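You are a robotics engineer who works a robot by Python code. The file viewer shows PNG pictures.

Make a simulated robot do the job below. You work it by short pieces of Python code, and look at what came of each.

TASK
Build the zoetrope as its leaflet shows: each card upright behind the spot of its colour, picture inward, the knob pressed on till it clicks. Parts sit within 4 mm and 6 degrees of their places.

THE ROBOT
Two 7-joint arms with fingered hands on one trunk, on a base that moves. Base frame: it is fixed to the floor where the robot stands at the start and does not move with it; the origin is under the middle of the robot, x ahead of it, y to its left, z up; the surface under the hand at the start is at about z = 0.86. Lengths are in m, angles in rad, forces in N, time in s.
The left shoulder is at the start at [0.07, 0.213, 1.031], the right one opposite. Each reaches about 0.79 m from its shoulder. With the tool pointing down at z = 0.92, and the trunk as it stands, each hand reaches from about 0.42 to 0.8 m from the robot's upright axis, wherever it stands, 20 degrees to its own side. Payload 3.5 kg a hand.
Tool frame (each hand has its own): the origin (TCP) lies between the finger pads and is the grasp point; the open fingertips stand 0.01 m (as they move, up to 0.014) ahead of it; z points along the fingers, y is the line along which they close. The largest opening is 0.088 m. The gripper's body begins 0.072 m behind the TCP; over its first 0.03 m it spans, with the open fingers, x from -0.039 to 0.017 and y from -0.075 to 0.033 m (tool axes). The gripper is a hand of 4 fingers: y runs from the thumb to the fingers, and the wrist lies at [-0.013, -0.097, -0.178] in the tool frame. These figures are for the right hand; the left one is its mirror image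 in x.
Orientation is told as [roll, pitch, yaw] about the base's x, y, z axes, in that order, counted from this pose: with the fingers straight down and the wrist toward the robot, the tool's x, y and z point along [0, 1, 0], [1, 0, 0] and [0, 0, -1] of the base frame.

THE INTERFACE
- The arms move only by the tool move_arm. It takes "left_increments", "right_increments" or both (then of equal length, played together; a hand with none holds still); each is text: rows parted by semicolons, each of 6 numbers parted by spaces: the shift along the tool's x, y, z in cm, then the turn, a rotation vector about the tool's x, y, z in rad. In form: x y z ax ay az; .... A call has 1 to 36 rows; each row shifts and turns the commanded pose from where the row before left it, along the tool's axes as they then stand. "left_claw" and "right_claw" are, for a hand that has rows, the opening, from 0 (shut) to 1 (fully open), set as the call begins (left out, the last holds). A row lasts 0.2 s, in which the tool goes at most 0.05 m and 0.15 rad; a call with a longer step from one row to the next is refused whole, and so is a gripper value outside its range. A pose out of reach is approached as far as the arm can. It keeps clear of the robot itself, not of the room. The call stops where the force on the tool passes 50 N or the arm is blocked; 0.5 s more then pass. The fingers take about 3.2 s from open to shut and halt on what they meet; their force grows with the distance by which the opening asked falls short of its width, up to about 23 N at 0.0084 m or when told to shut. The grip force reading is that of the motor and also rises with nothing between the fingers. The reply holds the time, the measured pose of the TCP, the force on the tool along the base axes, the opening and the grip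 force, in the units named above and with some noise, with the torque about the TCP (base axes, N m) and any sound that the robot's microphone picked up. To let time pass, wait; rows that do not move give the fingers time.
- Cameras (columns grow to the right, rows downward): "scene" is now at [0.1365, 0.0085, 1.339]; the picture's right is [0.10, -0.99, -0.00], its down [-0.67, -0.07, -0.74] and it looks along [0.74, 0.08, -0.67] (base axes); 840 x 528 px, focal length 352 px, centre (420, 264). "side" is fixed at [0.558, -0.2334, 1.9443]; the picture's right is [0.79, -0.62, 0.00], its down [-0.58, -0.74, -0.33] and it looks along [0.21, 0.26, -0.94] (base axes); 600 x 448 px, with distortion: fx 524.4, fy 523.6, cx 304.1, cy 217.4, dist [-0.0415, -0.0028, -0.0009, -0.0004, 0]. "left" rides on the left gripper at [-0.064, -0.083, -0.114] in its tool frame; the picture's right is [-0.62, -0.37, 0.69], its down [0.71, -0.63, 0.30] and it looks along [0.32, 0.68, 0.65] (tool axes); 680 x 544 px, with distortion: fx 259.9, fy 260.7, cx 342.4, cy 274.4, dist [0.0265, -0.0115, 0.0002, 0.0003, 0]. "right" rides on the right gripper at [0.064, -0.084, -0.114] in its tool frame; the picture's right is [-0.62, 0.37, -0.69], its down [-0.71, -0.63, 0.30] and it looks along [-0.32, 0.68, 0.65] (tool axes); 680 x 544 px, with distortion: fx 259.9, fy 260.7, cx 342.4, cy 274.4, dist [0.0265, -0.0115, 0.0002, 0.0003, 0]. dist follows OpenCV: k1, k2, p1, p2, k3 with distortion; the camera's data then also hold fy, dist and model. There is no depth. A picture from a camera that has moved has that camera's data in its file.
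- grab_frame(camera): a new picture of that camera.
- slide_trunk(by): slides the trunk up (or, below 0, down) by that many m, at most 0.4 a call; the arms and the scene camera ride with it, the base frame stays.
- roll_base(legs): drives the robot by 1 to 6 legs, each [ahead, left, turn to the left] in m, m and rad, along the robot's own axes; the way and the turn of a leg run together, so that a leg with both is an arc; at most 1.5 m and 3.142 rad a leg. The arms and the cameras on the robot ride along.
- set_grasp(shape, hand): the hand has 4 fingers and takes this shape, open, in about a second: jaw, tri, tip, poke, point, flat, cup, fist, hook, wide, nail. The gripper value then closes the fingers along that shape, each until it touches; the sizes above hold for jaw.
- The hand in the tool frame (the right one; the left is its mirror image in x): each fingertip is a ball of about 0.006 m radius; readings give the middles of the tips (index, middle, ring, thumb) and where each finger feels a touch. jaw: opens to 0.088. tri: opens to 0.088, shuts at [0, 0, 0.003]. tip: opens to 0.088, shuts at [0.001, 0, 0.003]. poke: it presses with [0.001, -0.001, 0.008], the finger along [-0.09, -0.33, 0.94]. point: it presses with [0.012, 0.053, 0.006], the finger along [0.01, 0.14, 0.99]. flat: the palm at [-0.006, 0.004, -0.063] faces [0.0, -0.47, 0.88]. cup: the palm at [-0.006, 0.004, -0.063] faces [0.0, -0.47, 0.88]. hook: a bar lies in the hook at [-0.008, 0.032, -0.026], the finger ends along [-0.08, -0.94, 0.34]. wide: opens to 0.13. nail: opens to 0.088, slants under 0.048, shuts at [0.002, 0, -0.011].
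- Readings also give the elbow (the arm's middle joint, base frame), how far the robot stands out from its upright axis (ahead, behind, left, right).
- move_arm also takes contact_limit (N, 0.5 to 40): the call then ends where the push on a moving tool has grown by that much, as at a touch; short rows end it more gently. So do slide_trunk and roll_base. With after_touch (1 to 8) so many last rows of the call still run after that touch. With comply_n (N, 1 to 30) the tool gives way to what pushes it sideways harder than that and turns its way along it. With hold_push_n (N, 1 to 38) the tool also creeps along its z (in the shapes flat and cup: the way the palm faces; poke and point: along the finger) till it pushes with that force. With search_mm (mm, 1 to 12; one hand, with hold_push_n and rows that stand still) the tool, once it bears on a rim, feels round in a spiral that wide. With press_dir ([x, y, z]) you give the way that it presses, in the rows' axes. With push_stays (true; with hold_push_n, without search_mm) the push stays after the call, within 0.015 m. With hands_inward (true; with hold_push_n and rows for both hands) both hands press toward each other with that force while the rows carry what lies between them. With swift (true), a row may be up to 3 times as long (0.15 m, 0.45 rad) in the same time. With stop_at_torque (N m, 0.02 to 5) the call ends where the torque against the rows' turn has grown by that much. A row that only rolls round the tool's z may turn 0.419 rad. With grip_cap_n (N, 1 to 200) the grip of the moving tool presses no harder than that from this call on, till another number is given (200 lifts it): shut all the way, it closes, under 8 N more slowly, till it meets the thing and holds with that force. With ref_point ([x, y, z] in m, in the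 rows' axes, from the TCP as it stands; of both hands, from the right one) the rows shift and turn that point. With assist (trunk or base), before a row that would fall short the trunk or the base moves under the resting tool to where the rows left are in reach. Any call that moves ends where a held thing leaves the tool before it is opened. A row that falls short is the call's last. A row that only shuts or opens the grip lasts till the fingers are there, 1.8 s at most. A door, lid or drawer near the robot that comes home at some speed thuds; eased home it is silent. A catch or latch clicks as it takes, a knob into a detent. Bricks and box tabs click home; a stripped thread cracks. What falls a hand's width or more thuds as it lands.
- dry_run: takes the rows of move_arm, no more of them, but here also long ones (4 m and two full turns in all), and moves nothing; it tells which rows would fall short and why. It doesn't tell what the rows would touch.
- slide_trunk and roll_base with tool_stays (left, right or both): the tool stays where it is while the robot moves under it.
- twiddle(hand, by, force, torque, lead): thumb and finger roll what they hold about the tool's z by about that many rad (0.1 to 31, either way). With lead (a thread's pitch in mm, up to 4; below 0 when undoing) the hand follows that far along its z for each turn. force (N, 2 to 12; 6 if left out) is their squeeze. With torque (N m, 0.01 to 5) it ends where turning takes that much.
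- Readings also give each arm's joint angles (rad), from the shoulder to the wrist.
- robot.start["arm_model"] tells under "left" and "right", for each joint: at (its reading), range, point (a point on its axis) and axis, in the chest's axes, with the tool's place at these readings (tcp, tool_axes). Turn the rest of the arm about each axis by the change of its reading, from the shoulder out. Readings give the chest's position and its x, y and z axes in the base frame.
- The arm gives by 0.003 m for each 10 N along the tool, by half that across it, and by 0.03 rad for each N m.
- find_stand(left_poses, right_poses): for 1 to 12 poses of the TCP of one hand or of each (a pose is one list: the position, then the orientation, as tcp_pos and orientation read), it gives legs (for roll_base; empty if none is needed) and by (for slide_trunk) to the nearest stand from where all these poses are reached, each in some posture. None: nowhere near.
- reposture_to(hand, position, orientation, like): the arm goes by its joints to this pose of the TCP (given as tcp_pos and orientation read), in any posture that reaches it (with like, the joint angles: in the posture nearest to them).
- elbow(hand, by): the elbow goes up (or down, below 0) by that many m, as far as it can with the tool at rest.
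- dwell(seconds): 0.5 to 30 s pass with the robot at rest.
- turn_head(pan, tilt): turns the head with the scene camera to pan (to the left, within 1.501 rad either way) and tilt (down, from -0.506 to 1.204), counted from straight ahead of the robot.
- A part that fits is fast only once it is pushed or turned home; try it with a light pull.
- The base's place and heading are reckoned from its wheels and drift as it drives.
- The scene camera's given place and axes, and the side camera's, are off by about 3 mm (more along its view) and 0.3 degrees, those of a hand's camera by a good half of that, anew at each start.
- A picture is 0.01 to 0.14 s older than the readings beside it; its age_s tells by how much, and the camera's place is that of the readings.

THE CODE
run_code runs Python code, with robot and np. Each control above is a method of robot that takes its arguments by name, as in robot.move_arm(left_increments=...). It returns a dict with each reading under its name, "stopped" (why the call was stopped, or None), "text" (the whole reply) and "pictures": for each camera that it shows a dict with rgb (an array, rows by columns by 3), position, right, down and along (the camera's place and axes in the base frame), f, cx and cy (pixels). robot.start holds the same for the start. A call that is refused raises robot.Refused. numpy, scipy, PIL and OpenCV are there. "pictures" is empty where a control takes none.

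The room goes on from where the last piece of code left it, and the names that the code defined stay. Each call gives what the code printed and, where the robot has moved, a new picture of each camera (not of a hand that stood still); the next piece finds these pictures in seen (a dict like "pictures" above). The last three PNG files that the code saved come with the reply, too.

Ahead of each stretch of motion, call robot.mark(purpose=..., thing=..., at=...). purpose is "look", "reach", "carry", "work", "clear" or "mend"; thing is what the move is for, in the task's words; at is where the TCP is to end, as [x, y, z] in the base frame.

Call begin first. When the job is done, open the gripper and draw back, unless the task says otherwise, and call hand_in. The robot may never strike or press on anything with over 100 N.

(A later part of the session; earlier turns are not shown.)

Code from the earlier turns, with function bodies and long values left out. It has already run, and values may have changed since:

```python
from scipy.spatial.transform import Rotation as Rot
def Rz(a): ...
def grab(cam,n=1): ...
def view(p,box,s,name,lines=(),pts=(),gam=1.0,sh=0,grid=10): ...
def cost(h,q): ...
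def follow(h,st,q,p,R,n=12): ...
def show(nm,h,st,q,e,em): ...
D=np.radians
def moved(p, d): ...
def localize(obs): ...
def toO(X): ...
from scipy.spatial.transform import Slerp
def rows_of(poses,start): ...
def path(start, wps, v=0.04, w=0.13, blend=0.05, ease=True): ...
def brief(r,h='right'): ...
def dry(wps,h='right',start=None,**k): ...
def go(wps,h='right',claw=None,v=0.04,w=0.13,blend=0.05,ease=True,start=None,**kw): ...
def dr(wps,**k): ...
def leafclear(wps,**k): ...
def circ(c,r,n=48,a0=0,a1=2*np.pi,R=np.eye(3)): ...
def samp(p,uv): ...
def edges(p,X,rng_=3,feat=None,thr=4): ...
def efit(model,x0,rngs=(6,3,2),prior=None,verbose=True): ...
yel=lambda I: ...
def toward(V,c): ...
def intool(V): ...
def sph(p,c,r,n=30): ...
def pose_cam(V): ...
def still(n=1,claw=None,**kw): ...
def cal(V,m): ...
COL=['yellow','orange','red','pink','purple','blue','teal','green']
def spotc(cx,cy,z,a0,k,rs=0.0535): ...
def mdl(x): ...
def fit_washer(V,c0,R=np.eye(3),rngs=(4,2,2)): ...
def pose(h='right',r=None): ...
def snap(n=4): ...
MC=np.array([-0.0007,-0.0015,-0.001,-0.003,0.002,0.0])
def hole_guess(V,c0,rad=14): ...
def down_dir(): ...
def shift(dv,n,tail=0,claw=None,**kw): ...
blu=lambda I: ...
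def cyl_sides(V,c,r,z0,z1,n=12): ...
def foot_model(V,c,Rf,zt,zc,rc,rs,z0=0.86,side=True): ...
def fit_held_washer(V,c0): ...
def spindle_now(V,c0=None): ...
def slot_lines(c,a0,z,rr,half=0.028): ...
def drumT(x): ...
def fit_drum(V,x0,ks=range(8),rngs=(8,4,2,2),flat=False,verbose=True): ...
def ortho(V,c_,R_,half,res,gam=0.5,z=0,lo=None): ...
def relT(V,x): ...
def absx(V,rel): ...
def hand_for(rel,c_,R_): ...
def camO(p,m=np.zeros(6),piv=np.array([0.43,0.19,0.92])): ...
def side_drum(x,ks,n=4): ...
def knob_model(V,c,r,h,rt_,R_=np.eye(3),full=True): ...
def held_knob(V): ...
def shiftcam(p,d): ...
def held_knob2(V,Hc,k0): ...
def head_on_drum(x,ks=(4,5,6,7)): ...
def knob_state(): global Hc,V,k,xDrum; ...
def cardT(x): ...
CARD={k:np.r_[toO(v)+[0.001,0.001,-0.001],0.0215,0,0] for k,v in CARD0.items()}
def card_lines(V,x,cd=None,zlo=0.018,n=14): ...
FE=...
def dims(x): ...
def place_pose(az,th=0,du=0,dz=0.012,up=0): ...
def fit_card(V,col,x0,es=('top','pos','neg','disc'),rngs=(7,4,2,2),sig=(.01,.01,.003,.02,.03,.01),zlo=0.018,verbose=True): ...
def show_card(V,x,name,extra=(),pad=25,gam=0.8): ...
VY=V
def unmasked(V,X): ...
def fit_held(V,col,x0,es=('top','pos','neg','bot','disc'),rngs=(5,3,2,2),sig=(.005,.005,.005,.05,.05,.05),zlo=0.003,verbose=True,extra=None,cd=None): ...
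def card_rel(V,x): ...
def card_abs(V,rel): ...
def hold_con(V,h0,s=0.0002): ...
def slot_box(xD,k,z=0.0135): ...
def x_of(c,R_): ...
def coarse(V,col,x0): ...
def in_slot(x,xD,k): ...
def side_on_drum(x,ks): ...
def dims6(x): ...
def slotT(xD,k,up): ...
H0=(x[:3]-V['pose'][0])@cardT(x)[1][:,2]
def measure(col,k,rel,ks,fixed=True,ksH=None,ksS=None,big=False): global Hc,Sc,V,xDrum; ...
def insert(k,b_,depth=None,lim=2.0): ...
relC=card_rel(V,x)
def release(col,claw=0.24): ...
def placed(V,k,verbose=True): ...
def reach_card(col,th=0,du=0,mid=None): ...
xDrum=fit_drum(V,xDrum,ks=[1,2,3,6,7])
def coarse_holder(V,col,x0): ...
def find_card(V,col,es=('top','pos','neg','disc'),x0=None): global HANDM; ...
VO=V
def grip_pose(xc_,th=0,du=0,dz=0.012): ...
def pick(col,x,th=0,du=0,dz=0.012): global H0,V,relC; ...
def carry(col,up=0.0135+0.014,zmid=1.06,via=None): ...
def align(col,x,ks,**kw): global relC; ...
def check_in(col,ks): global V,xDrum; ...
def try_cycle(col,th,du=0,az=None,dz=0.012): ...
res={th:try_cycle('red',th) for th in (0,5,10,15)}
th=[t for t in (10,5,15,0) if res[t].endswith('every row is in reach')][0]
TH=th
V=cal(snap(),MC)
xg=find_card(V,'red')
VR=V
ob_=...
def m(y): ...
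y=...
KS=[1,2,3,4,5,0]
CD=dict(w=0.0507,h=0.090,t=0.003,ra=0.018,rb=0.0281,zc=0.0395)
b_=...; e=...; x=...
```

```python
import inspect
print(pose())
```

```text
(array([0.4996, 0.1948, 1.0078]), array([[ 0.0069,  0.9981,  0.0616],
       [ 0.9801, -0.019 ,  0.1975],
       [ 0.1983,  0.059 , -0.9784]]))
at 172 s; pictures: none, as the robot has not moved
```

```python
from PIL import Image
S_=grab('side');H_=grab('scene');V=cal(snap(),MC)
Image.fromarray(np.clip(S_['rgb'],0,255).astype(np.uint8)).resize((1200,896),Image.LANCZOS).save('a.png')
Image.fromarray(np.clip(H_['rgb'],0,255).astype(np.uint8)).resize((1260,792),Image.LANCZOS).save('b.png')
Image.fromarray(np.clip(V['rgb'],0,255).astype(np.uint8)).resize((1020,816),Image.LANCZOS).save('c.png')
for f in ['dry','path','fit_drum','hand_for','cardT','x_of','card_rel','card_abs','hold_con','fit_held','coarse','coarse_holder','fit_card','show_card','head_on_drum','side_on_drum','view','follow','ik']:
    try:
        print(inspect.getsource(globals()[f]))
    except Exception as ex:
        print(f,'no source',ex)
print(CARD, xDrum)
```

```text
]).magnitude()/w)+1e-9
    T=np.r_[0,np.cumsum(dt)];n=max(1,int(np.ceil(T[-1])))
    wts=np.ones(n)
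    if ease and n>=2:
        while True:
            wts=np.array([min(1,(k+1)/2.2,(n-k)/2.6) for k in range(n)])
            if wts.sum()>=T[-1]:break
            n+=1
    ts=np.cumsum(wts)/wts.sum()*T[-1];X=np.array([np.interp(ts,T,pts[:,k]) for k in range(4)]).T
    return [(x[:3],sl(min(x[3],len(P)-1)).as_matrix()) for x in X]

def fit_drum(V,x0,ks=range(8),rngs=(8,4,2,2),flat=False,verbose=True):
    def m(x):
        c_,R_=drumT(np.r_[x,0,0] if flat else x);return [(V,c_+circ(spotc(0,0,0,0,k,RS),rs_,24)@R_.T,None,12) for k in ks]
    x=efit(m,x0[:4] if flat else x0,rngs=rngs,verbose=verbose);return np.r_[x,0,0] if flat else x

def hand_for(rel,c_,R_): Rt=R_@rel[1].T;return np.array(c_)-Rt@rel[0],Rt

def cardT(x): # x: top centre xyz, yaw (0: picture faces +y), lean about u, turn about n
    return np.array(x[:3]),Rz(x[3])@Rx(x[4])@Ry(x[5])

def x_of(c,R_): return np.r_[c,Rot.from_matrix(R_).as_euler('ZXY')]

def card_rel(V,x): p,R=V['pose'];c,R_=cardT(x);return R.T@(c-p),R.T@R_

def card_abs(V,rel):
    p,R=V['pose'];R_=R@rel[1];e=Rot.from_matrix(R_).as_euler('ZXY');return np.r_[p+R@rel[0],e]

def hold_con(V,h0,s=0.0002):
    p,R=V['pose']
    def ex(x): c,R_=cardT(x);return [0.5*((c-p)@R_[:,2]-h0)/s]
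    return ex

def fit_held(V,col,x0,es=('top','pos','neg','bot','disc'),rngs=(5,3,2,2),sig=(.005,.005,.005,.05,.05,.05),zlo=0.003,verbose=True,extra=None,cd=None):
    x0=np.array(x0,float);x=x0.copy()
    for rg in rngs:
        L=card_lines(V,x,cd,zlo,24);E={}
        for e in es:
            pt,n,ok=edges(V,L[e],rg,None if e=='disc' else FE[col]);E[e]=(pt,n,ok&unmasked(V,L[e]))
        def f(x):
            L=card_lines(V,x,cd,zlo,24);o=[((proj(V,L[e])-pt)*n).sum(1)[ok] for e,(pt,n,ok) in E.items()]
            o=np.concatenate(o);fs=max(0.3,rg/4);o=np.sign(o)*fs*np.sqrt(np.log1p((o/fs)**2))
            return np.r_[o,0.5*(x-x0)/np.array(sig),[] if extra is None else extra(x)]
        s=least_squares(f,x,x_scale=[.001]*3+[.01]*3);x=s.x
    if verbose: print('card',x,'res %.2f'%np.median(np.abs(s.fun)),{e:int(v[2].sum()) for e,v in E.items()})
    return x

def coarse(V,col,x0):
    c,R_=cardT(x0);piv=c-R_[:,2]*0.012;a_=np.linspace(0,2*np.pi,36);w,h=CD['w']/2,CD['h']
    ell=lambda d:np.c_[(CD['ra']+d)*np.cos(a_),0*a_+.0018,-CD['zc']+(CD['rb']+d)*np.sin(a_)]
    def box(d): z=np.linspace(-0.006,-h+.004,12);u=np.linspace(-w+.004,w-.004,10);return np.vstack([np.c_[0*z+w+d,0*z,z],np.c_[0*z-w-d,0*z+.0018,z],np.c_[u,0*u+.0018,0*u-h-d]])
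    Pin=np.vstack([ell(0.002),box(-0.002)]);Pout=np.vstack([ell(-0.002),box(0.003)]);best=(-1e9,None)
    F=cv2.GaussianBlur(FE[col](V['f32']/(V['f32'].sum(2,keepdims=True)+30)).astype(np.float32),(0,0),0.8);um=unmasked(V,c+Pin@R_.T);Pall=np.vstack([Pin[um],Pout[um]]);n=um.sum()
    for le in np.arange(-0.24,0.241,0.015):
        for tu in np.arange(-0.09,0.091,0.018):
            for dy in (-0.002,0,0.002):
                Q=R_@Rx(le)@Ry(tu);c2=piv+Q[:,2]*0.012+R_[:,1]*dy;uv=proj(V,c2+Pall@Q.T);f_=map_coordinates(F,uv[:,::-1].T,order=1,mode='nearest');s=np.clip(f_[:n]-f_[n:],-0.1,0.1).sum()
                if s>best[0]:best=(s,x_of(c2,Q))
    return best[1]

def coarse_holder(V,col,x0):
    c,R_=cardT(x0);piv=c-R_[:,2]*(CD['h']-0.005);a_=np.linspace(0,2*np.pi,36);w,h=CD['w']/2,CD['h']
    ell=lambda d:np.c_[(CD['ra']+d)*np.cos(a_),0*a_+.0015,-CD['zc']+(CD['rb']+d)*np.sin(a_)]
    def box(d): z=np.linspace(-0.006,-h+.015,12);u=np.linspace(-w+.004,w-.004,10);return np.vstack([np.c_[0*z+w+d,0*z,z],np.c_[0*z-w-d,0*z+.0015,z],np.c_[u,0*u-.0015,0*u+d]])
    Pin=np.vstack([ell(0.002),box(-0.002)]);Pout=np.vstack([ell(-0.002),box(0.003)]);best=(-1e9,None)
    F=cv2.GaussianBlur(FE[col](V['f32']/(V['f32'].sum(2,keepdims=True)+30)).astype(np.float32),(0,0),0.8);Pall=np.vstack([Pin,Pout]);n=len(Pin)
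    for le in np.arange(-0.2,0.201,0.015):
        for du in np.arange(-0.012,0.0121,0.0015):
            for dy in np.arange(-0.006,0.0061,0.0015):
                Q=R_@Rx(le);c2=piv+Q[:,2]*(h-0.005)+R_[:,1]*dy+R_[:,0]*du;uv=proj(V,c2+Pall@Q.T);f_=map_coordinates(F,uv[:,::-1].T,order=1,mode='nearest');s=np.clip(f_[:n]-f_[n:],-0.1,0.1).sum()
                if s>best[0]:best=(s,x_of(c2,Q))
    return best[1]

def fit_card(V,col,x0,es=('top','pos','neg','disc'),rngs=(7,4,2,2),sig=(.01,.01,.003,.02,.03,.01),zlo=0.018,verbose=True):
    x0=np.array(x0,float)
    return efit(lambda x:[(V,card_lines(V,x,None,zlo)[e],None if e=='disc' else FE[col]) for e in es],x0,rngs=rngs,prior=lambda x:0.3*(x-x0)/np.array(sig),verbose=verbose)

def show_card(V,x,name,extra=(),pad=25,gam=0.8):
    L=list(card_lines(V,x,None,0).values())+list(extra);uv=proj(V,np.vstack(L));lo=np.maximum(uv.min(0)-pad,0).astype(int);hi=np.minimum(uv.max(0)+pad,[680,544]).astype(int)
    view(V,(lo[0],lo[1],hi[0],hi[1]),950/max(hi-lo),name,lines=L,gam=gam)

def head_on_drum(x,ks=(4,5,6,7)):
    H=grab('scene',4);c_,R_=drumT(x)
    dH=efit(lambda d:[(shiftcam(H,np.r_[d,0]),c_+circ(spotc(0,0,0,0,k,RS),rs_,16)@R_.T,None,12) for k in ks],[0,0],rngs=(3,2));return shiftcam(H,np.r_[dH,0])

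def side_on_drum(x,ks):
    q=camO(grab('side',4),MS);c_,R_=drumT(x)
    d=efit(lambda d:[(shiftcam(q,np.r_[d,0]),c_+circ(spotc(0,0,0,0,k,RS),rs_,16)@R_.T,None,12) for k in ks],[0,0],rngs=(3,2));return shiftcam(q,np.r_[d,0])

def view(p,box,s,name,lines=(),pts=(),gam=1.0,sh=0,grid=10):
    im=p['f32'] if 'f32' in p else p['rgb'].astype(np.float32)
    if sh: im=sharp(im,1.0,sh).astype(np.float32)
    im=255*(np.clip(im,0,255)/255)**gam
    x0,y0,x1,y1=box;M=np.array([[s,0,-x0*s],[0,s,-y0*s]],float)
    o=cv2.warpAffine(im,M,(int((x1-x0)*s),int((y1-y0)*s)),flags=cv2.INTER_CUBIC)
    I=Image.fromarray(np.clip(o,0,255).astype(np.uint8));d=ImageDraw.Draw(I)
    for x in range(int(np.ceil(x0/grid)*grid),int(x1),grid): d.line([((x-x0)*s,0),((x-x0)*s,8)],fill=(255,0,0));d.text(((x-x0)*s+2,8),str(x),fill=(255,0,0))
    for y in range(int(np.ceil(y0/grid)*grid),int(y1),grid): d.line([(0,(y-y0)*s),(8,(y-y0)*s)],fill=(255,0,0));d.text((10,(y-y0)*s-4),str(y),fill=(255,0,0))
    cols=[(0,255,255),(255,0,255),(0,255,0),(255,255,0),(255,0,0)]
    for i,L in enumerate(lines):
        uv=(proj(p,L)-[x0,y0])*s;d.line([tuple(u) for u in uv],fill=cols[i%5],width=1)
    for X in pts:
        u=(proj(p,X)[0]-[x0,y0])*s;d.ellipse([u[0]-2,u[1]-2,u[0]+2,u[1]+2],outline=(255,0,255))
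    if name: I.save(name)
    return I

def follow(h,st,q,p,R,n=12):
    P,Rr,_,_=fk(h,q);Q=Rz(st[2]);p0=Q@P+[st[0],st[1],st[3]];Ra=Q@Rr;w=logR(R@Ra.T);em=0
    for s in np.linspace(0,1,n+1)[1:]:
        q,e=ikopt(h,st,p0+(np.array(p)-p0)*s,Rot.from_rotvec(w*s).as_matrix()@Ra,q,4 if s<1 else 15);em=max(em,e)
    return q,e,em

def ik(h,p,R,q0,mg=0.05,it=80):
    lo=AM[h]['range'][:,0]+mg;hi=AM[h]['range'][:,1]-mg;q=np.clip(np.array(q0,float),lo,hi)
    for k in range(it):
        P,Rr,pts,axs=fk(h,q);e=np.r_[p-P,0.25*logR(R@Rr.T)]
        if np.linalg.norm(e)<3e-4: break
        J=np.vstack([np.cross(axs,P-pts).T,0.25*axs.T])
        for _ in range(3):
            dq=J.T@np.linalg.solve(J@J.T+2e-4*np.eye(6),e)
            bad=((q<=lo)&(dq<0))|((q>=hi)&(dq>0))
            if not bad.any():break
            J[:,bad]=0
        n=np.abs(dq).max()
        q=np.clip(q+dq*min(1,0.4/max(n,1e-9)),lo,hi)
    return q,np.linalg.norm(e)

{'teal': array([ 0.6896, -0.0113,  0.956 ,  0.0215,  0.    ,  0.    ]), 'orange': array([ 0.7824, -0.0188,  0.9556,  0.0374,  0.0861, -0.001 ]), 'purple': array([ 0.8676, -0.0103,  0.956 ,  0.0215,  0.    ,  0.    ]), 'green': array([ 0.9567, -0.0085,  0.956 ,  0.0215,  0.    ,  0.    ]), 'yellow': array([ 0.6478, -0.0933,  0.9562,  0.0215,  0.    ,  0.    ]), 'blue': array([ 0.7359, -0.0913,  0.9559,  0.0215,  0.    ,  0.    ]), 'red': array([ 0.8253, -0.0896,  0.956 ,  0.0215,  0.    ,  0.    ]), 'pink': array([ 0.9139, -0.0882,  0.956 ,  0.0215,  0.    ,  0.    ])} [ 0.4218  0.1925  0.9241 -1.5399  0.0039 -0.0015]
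at 172 s; pictures: a.png, b.png, c.png
```

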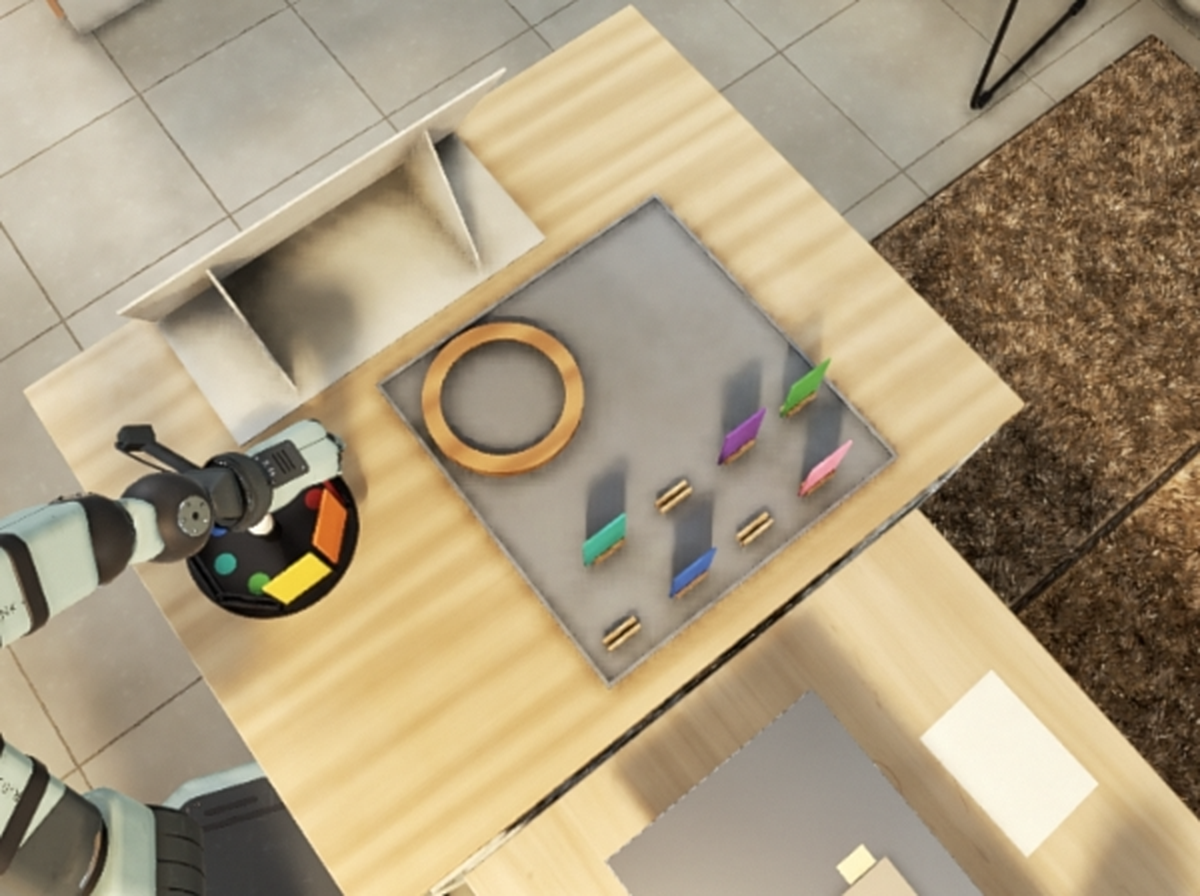

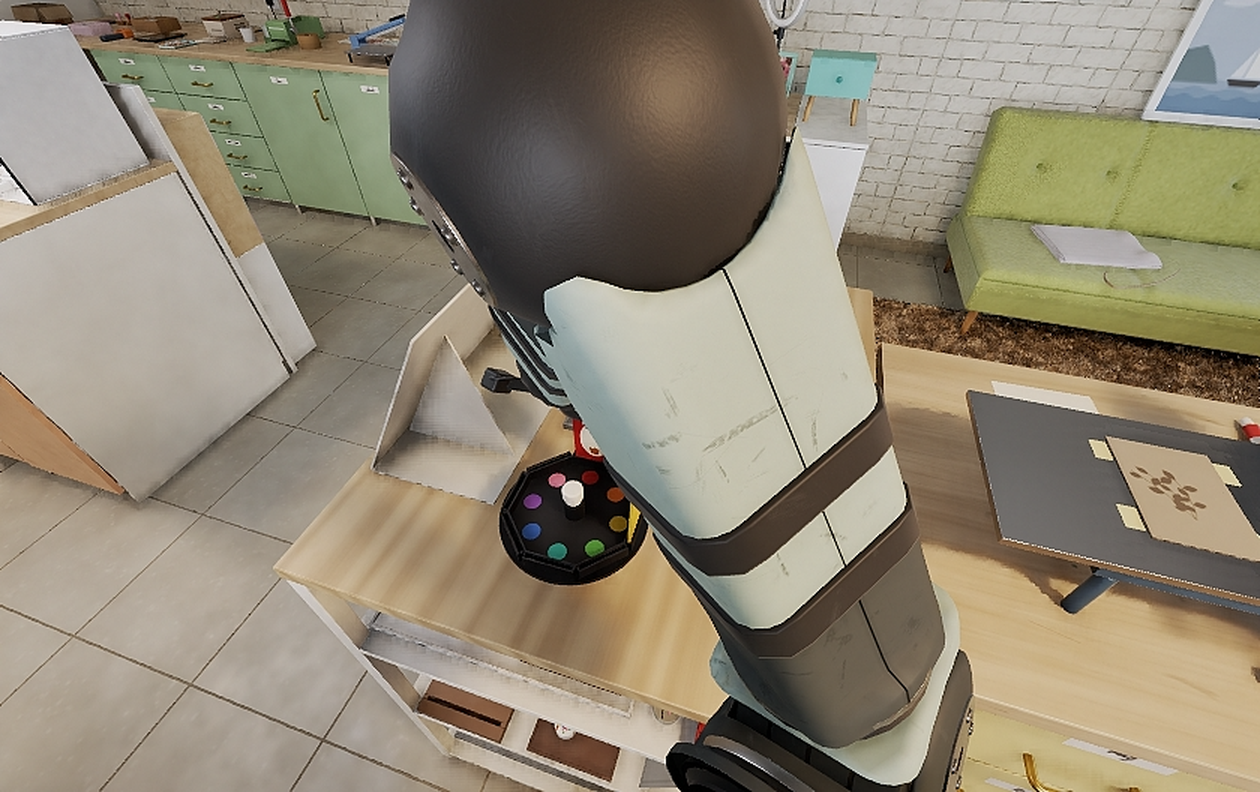

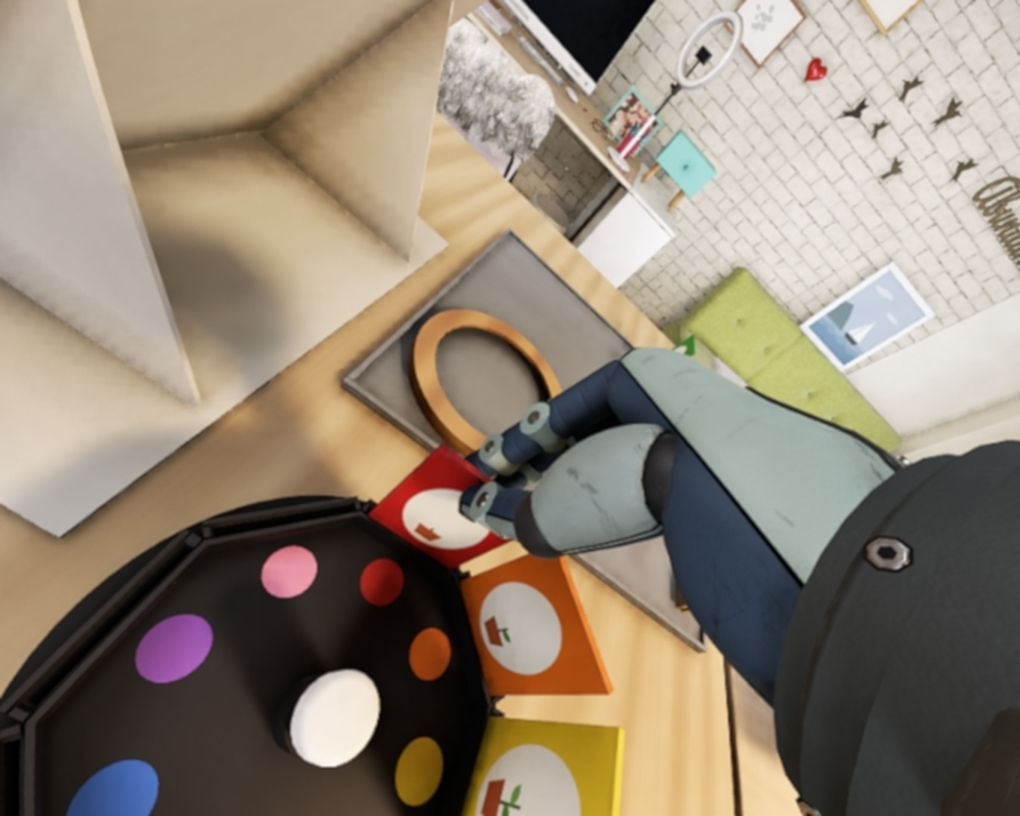

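```python
release('red')
V=cal(snap(),MC);xDrum=fit_drum(V,xDrum,ks=(0,1,2,3,4));print(xDrum)
xr=placed(V,2);show_card(V,xr,'a.png',extra=[slot_box(xDrum,2)],gam=0.6)
for th in (25,30,35): print('pink',th,try_cycle('pink',th))
for th in (15,20,25): print('purple',th,try_cycle('purple',th))
```

```text
stop: None | t 174.8 pos [0.5005, 0.1952, 1.0451] ori [0.2, -0.059, -0.019] F [-0.3, 0.2, 0.6] gap 0.0224 grip 0.0 q [2.904, -0.209, -0.377, 2.361, 0.194, -0.063, 0.984]
    right joints allow a turn about the tool's z of: [2.967, -4.538]
fit [ 0.4227  0.1927  0.9249 -1.5407 -0.0021 -0.0048] med res 0.09 px, n 120
[ 0.4227  0.1927  0.9249 -1.5407 -0.0021 -0.0048]
red   bottom: radial -0.5 tang 0.4 height -4.5 mm; yaw 1.0 lean 1.0 turn -0.7 deg
pink 25 right hand would fall short: row 13, 14 (row 13: the arm is stretched; short by 0.009 m and 0.017 rad; no clear posture reaches the last pose from her
pink 30 right hand would fall short: row 14 (row 14: the arm is stretched; short by 0.01 m and 0.0 rad; no clear posture reaches the last pose from here; it d
pink 35 pick ok; every row is in reach
purple 15 right hand would fall short: row 12, 13 (row 12: the arm is stretched; short by 0.004 m and 0.017 rad; no clear posture reaches the last pose from her
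purple 20 pick ok; every row is in reach
purple 25 pick ok; every row is in reach
at 175 s; pictures: scene, right, side, a.png
```

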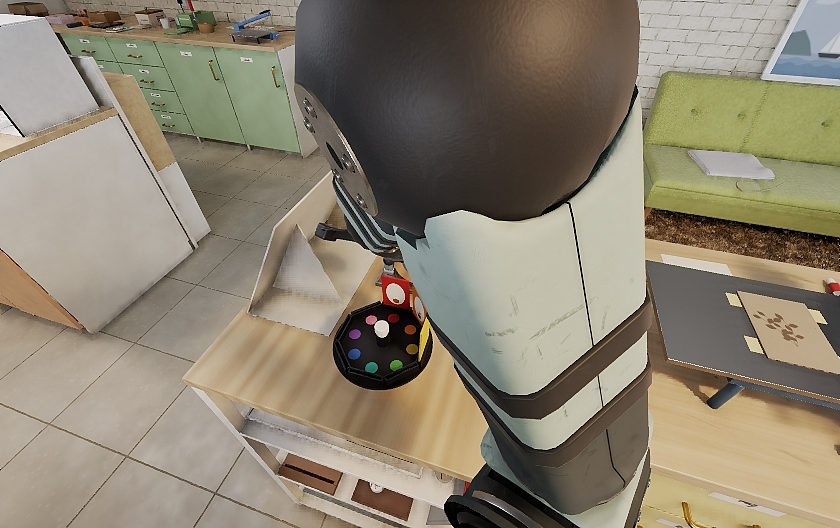

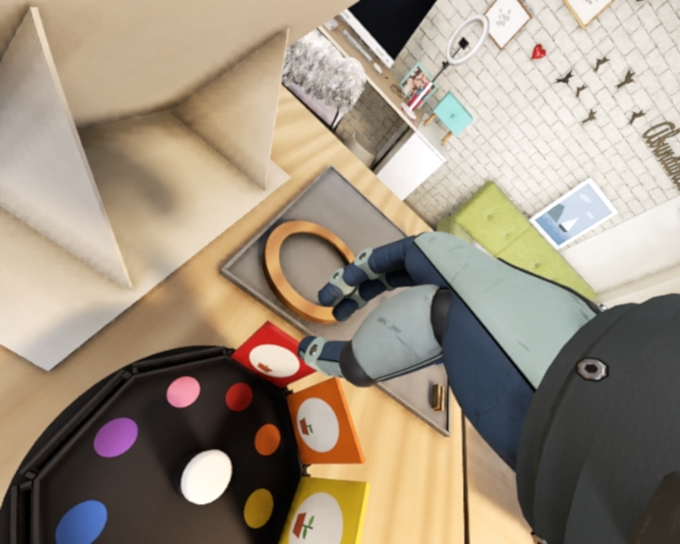

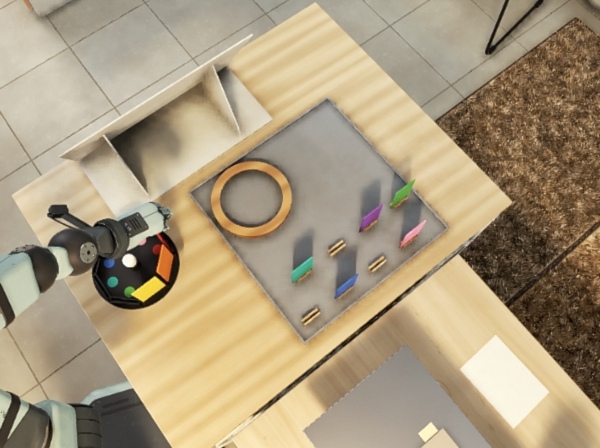

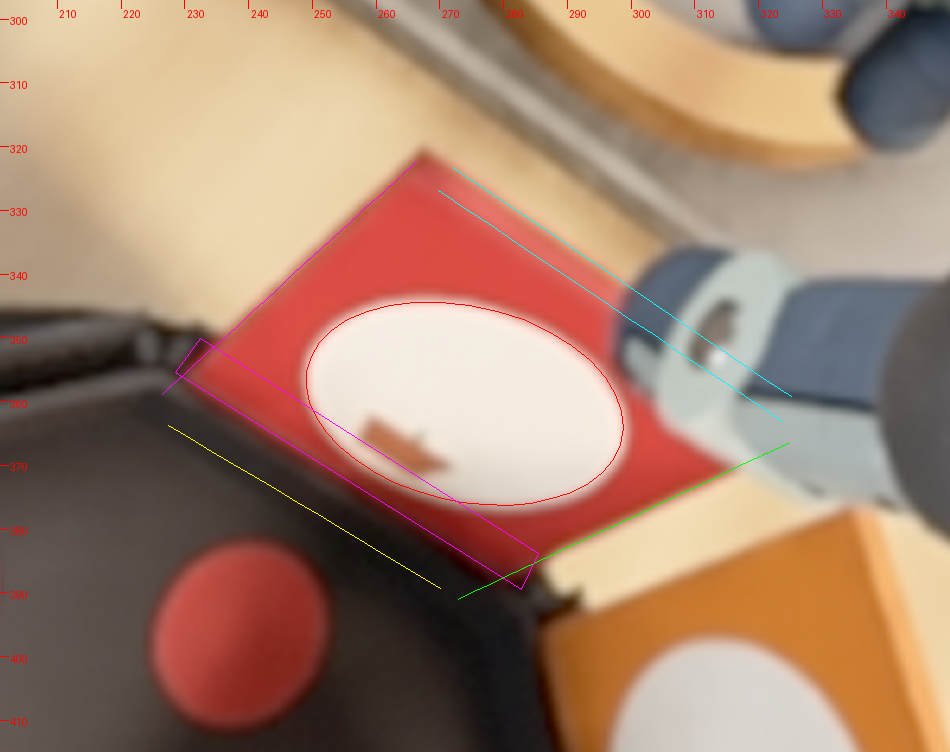

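```python
reach_card('pink',35)
V=cal(snap(),MC);xg=find_card(V,'pink');print((xg-CARD['pink'])*1e3);show_card(V,xg,'a.png')
```

```text
every row is in reach 0.11163712193088453
stop: None | t 179.4 pos [0.9119, -0.0939, 0.9782] ori [0.612, -0.028, -1.57] F [0.0, 0.1, -0.2] gap 0.0257 grip 0.1 q [1.841, 0.899, -0.714, 0.555, 0.475, -0.806, 1.665]
    right joints allow a turn about the tool's z of: [0.175, -2.793]
    rows 17 err mm [-0.7 -1.6 -0.7] deg [ 0.27 -0.04  0.13]
fit [ 0.9147 -0.0878  0.9559  0.0217 -0.     -0.0001] med res 0.08 px, n 63
[ 0.8771  0.4474 -0.1176  0.16   -0.0079 -0.0632]
card [ 0.9148 -0.0877  0.956   0.0189 -0.0021 -0.0009] res 0.08 {'top': 7, 'pos': 30, 'neg': 15, 'disc': 22}
[ 0.897   0.5276 -0.0286 -2.6401 -2.1023 -0.9356]
at 179 s; pictures: scene, right, side, a.png
```

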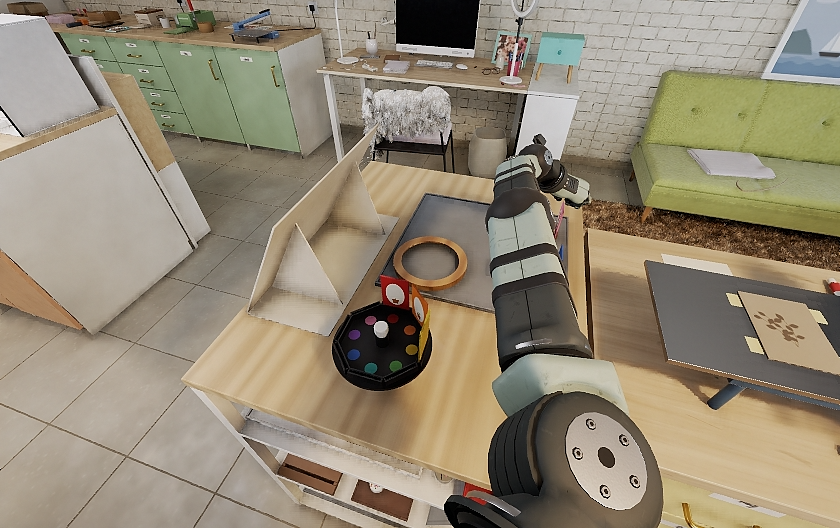

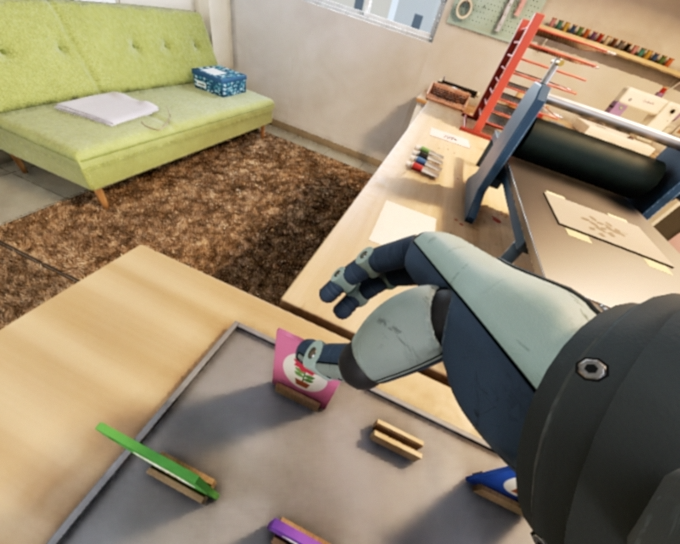

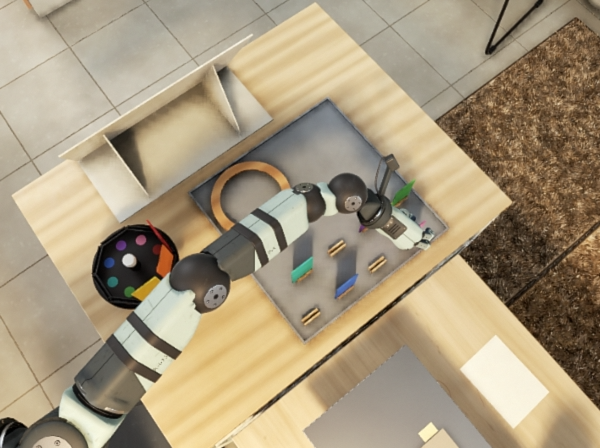

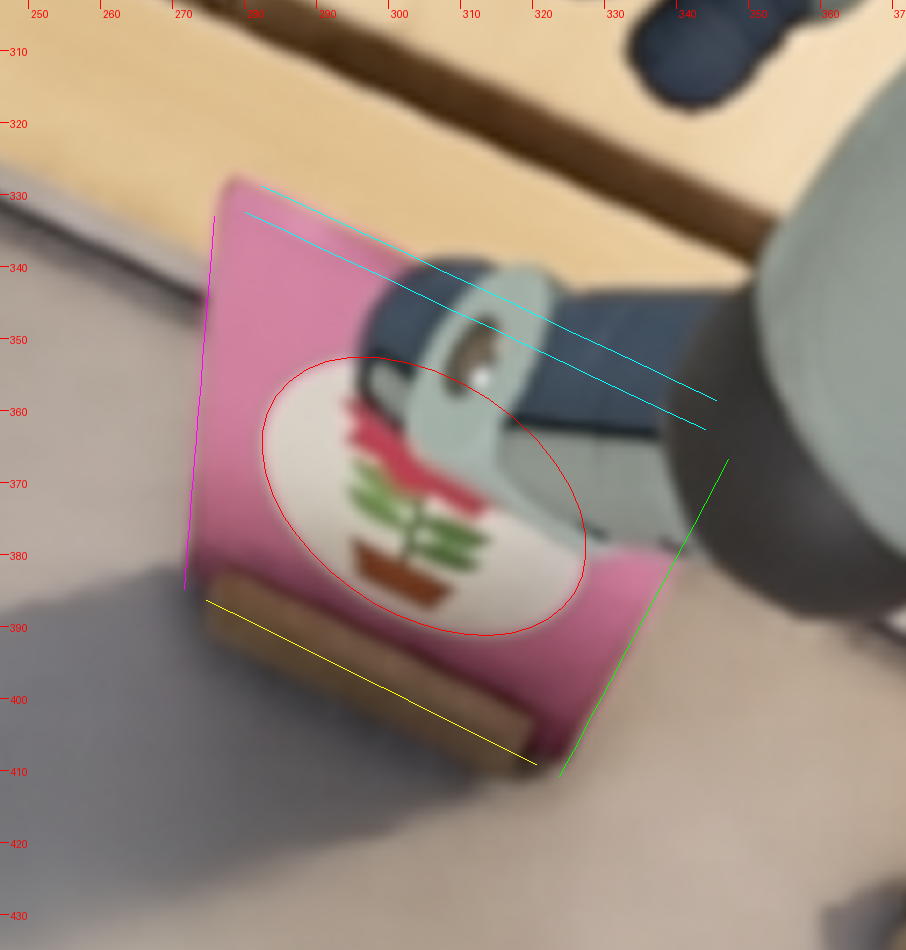

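```python
xg[3]=0.0215;xg[4]=-0.004;xg[5]=0
x=pick('pink',xg,35,du=-0.002)
```

```text
stop: None | t 181.2 pos [0.912, -0.0911, 0.9461] ori [0.612, -0.035, -1.569] F [0.3, 0.2, -0.3] gap 0.0198 grip 0.0 q [1.712, 0.909, -0.648, 0.513, 0.443, -0.801, 1.738]
    right joints allow a turn about the tool's z of: [0.0, -2.967]
    rows 6 err mm [ 0.5  0.8 -0.8] deg [ 0.1  -0.04  0.19]
card [ 0.9145 -0.0876  0.956   0.0156  0.0025 -0.0009] res 0.08 {'top': 14, 'pos': 30, 'neg': 1, 'disc': 19}
pinch point on card [ -1.3154   0.5453 -12.8154]
stop: None | t 182.7 pos [0.9116, -0.0916, 0.9462] ori [0.612, -0.037, -1.571] F [-1.0, 0.0, -0.5] gap 0.0 grip 6.7 q [1.719, 0.908, -0.649, 0.522, 0.449, -0.796, 1.735]
    right_mean force: [-0.13, -0.09, 0.41]
    right_touch: [[0.0085, 0.0009, 0.004], [-0.007, 0.0007, 0.0031], -, [0.0007, -0.0021, 0.0032]]
    right joints allow a turn about the tool's z of: [0.0, -2.967]
stop: None | t 184.2 pos [0.912, -0.0907, 0.9811] ori [0.612, -0.037, -1.571] F [-0.3, -0.5, -0.6] gap 0.0 grip 7.2 q [1.838, 0.892, -0.714, 0.552, 0.49, -0.812, 1.655]
    right_touch: [[0.0068, 0.0005, 0.0045], [-0.0078, 0.0019, 0.0019], -, [0.0, -0.0026, 0.0028]]
    right joints allow a turn about the tool's z of: [0.175, -2.793]
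    rows 5 err mm [0.  0.3 0. ] deg [-0.11 -0.   -0.11]
card [ 0.9156 -0.0864  0.9899  0.1507 -0.0337  0.0328] res 0.23 {'top': 12, 'pos': 30, 'neg': 13, 'bot': 24, 'disc': 26}
[ 0.0081 -0.004  -0.0053]
at 184 s; pictures: scene, right, side, a.png
```

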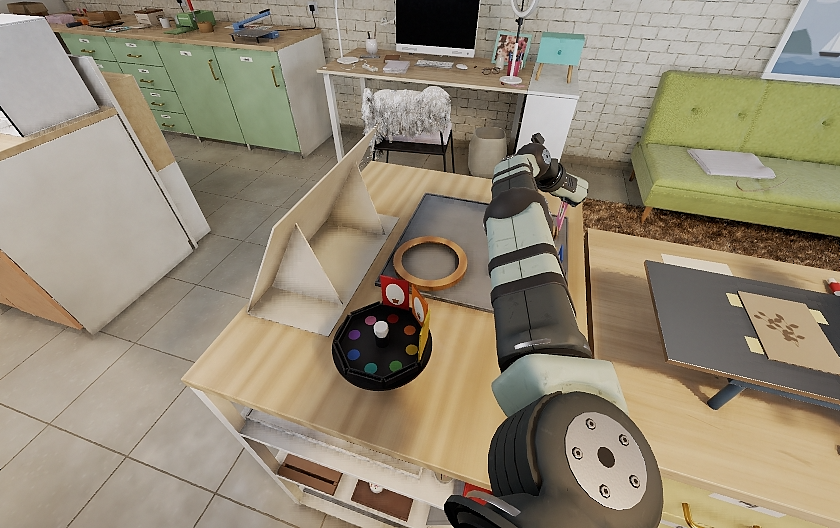

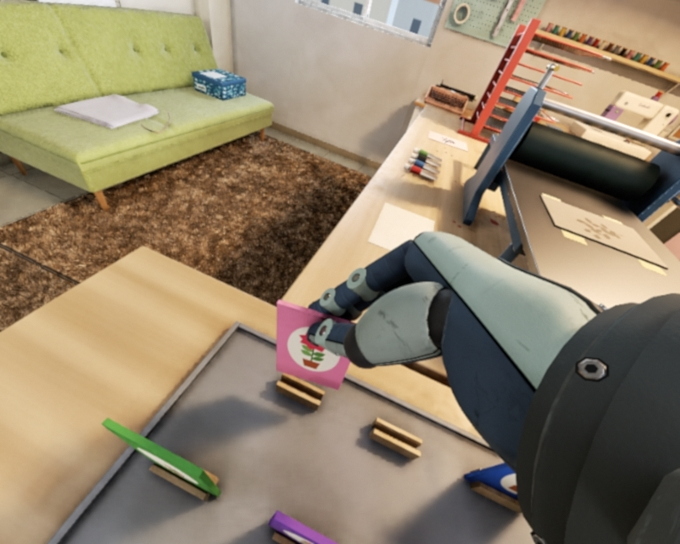

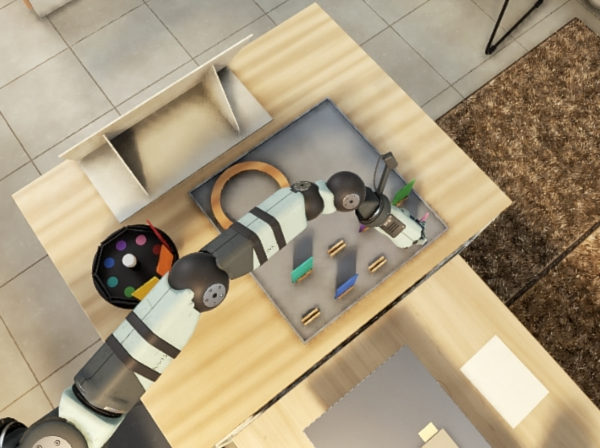

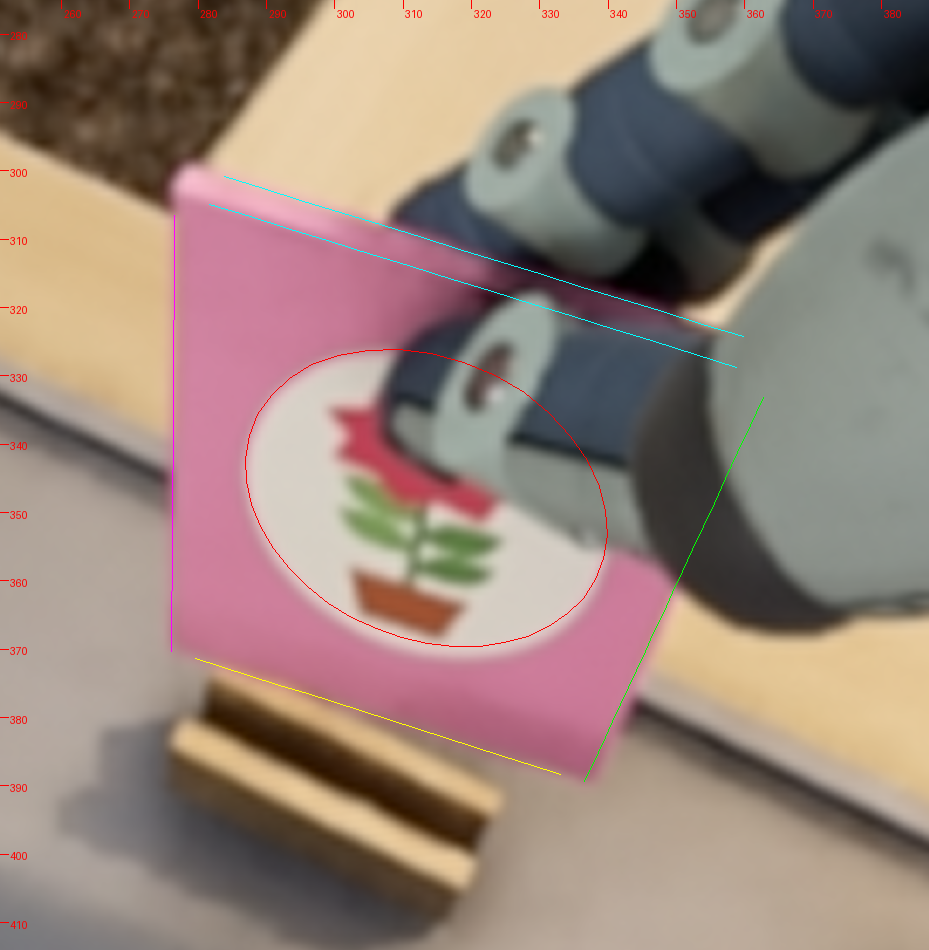

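```python
V=cal(snap(),MC)
x1=fit_held(V,'pink',x,sig=(.05,.05,.05,.5,.5,.5),rngs=(4,3,2,2));c,R_=cardT(x1);print((c-V['pose'][0])@R_[:,2],H0)
show_card(V,x1,'a.png')
x2=fit_held(V,'pink',x1,sig=(.05,.05,.05,.5,.5,.5),rngs=(4,3,2,2),extra=hold_con(V,H0));show_card(V,x2,'b.png')
```

```text
card [ 0.9142 -0.0837  0.9939  0.1527 -0.0472  0.0262] res 0.10 {'top': 12, 'pos': 30, 'neg': 13, 'bot': 24, 'disc': 26}
0.013133840407439134 0.008858497900708907
card [ 0.9156 -0.0864  0.9899  0.1532 -0.0332  0.0328] res 0.20 {'top': 12, 'pos': 30, 'neg': 13, 'bot': 24, 'disc': 26}
at 184 s; pictures: a.png, b.png
```

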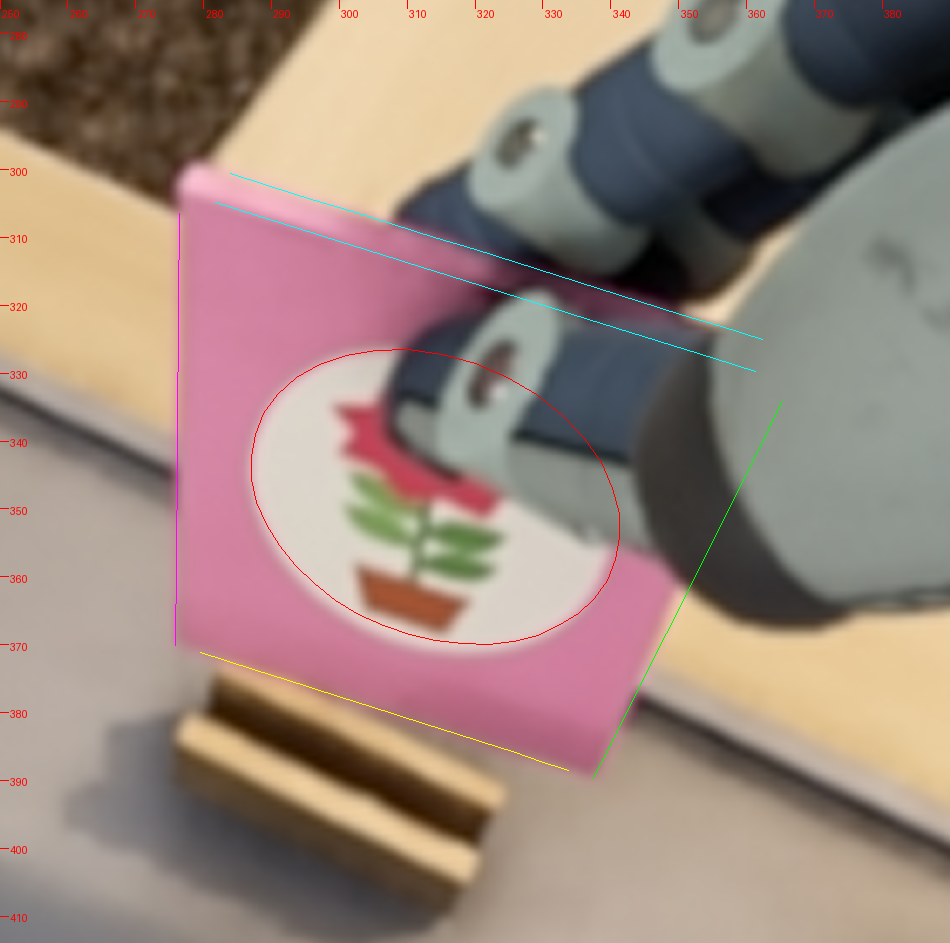

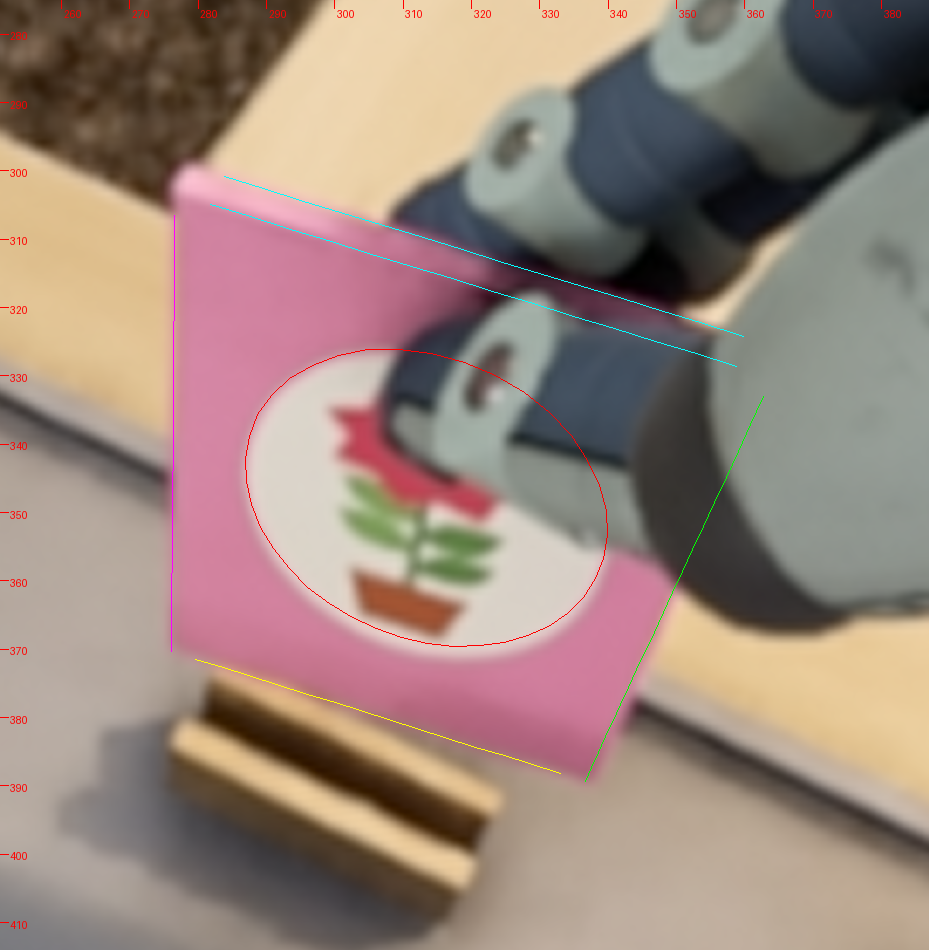

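```python
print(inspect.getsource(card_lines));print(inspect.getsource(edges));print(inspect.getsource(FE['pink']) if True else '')
print(V['position']-x2[:3])
view(V,(265,290,375,400),9,'a.png',sh=1.0)
```

```text
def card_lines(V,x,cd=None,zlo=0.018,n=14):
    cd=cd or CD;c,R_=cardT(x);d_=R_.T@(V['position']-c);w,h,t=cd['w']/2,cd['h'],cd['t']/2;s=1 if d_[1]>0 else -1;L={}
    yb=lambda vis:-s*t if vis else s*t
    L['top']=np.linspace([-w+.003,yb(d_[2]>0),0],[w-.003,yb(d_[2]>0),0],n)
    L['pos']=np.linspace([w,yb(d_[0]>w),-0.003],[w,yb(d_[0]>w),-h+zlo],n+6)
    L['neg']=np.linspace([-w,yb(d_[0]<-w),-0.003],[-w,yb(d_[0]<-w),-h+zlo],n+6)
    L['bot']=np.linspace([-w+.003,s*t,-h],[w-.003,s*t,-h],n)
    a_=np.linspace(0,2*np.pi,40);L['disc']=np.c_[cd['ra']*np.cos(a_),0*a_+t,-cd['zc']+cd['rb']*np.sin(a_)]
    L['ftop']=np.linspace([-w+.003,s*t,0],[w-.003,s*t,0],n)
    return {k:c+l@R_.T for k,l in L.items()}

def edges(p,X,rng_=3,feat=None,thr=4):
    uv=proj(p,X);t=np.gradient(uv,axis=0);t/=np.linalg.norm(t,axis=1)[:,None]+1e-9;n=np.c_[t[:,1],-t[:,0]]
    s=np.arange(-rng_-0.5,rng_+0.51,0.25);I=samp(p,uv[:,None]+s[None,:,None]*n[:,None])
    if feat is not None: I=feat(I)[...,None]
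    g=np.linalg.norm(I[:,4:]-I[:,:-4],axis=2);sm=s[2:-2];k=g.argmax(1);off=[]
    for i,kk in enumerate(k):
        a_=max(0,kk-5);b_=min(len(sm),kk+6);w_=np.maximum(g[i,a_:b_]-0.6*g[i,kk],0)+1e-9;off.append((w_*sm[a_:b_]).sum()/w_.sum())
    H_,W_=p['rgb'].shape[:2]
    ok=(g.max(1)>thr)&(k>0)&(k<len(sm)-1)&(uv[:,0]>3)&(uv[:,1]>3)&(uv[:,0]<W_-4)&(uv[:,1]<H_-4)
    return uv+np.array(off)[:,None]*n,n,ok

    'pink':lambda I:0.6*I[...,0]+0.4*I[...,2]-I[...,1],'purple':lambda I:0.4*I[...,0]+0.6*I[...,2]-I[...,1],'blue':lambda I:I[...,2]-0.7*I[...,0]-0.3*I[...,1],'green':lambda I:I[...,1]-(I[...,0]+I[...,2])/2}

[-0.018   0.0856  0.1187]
at 184 s; pictures: a.png
```

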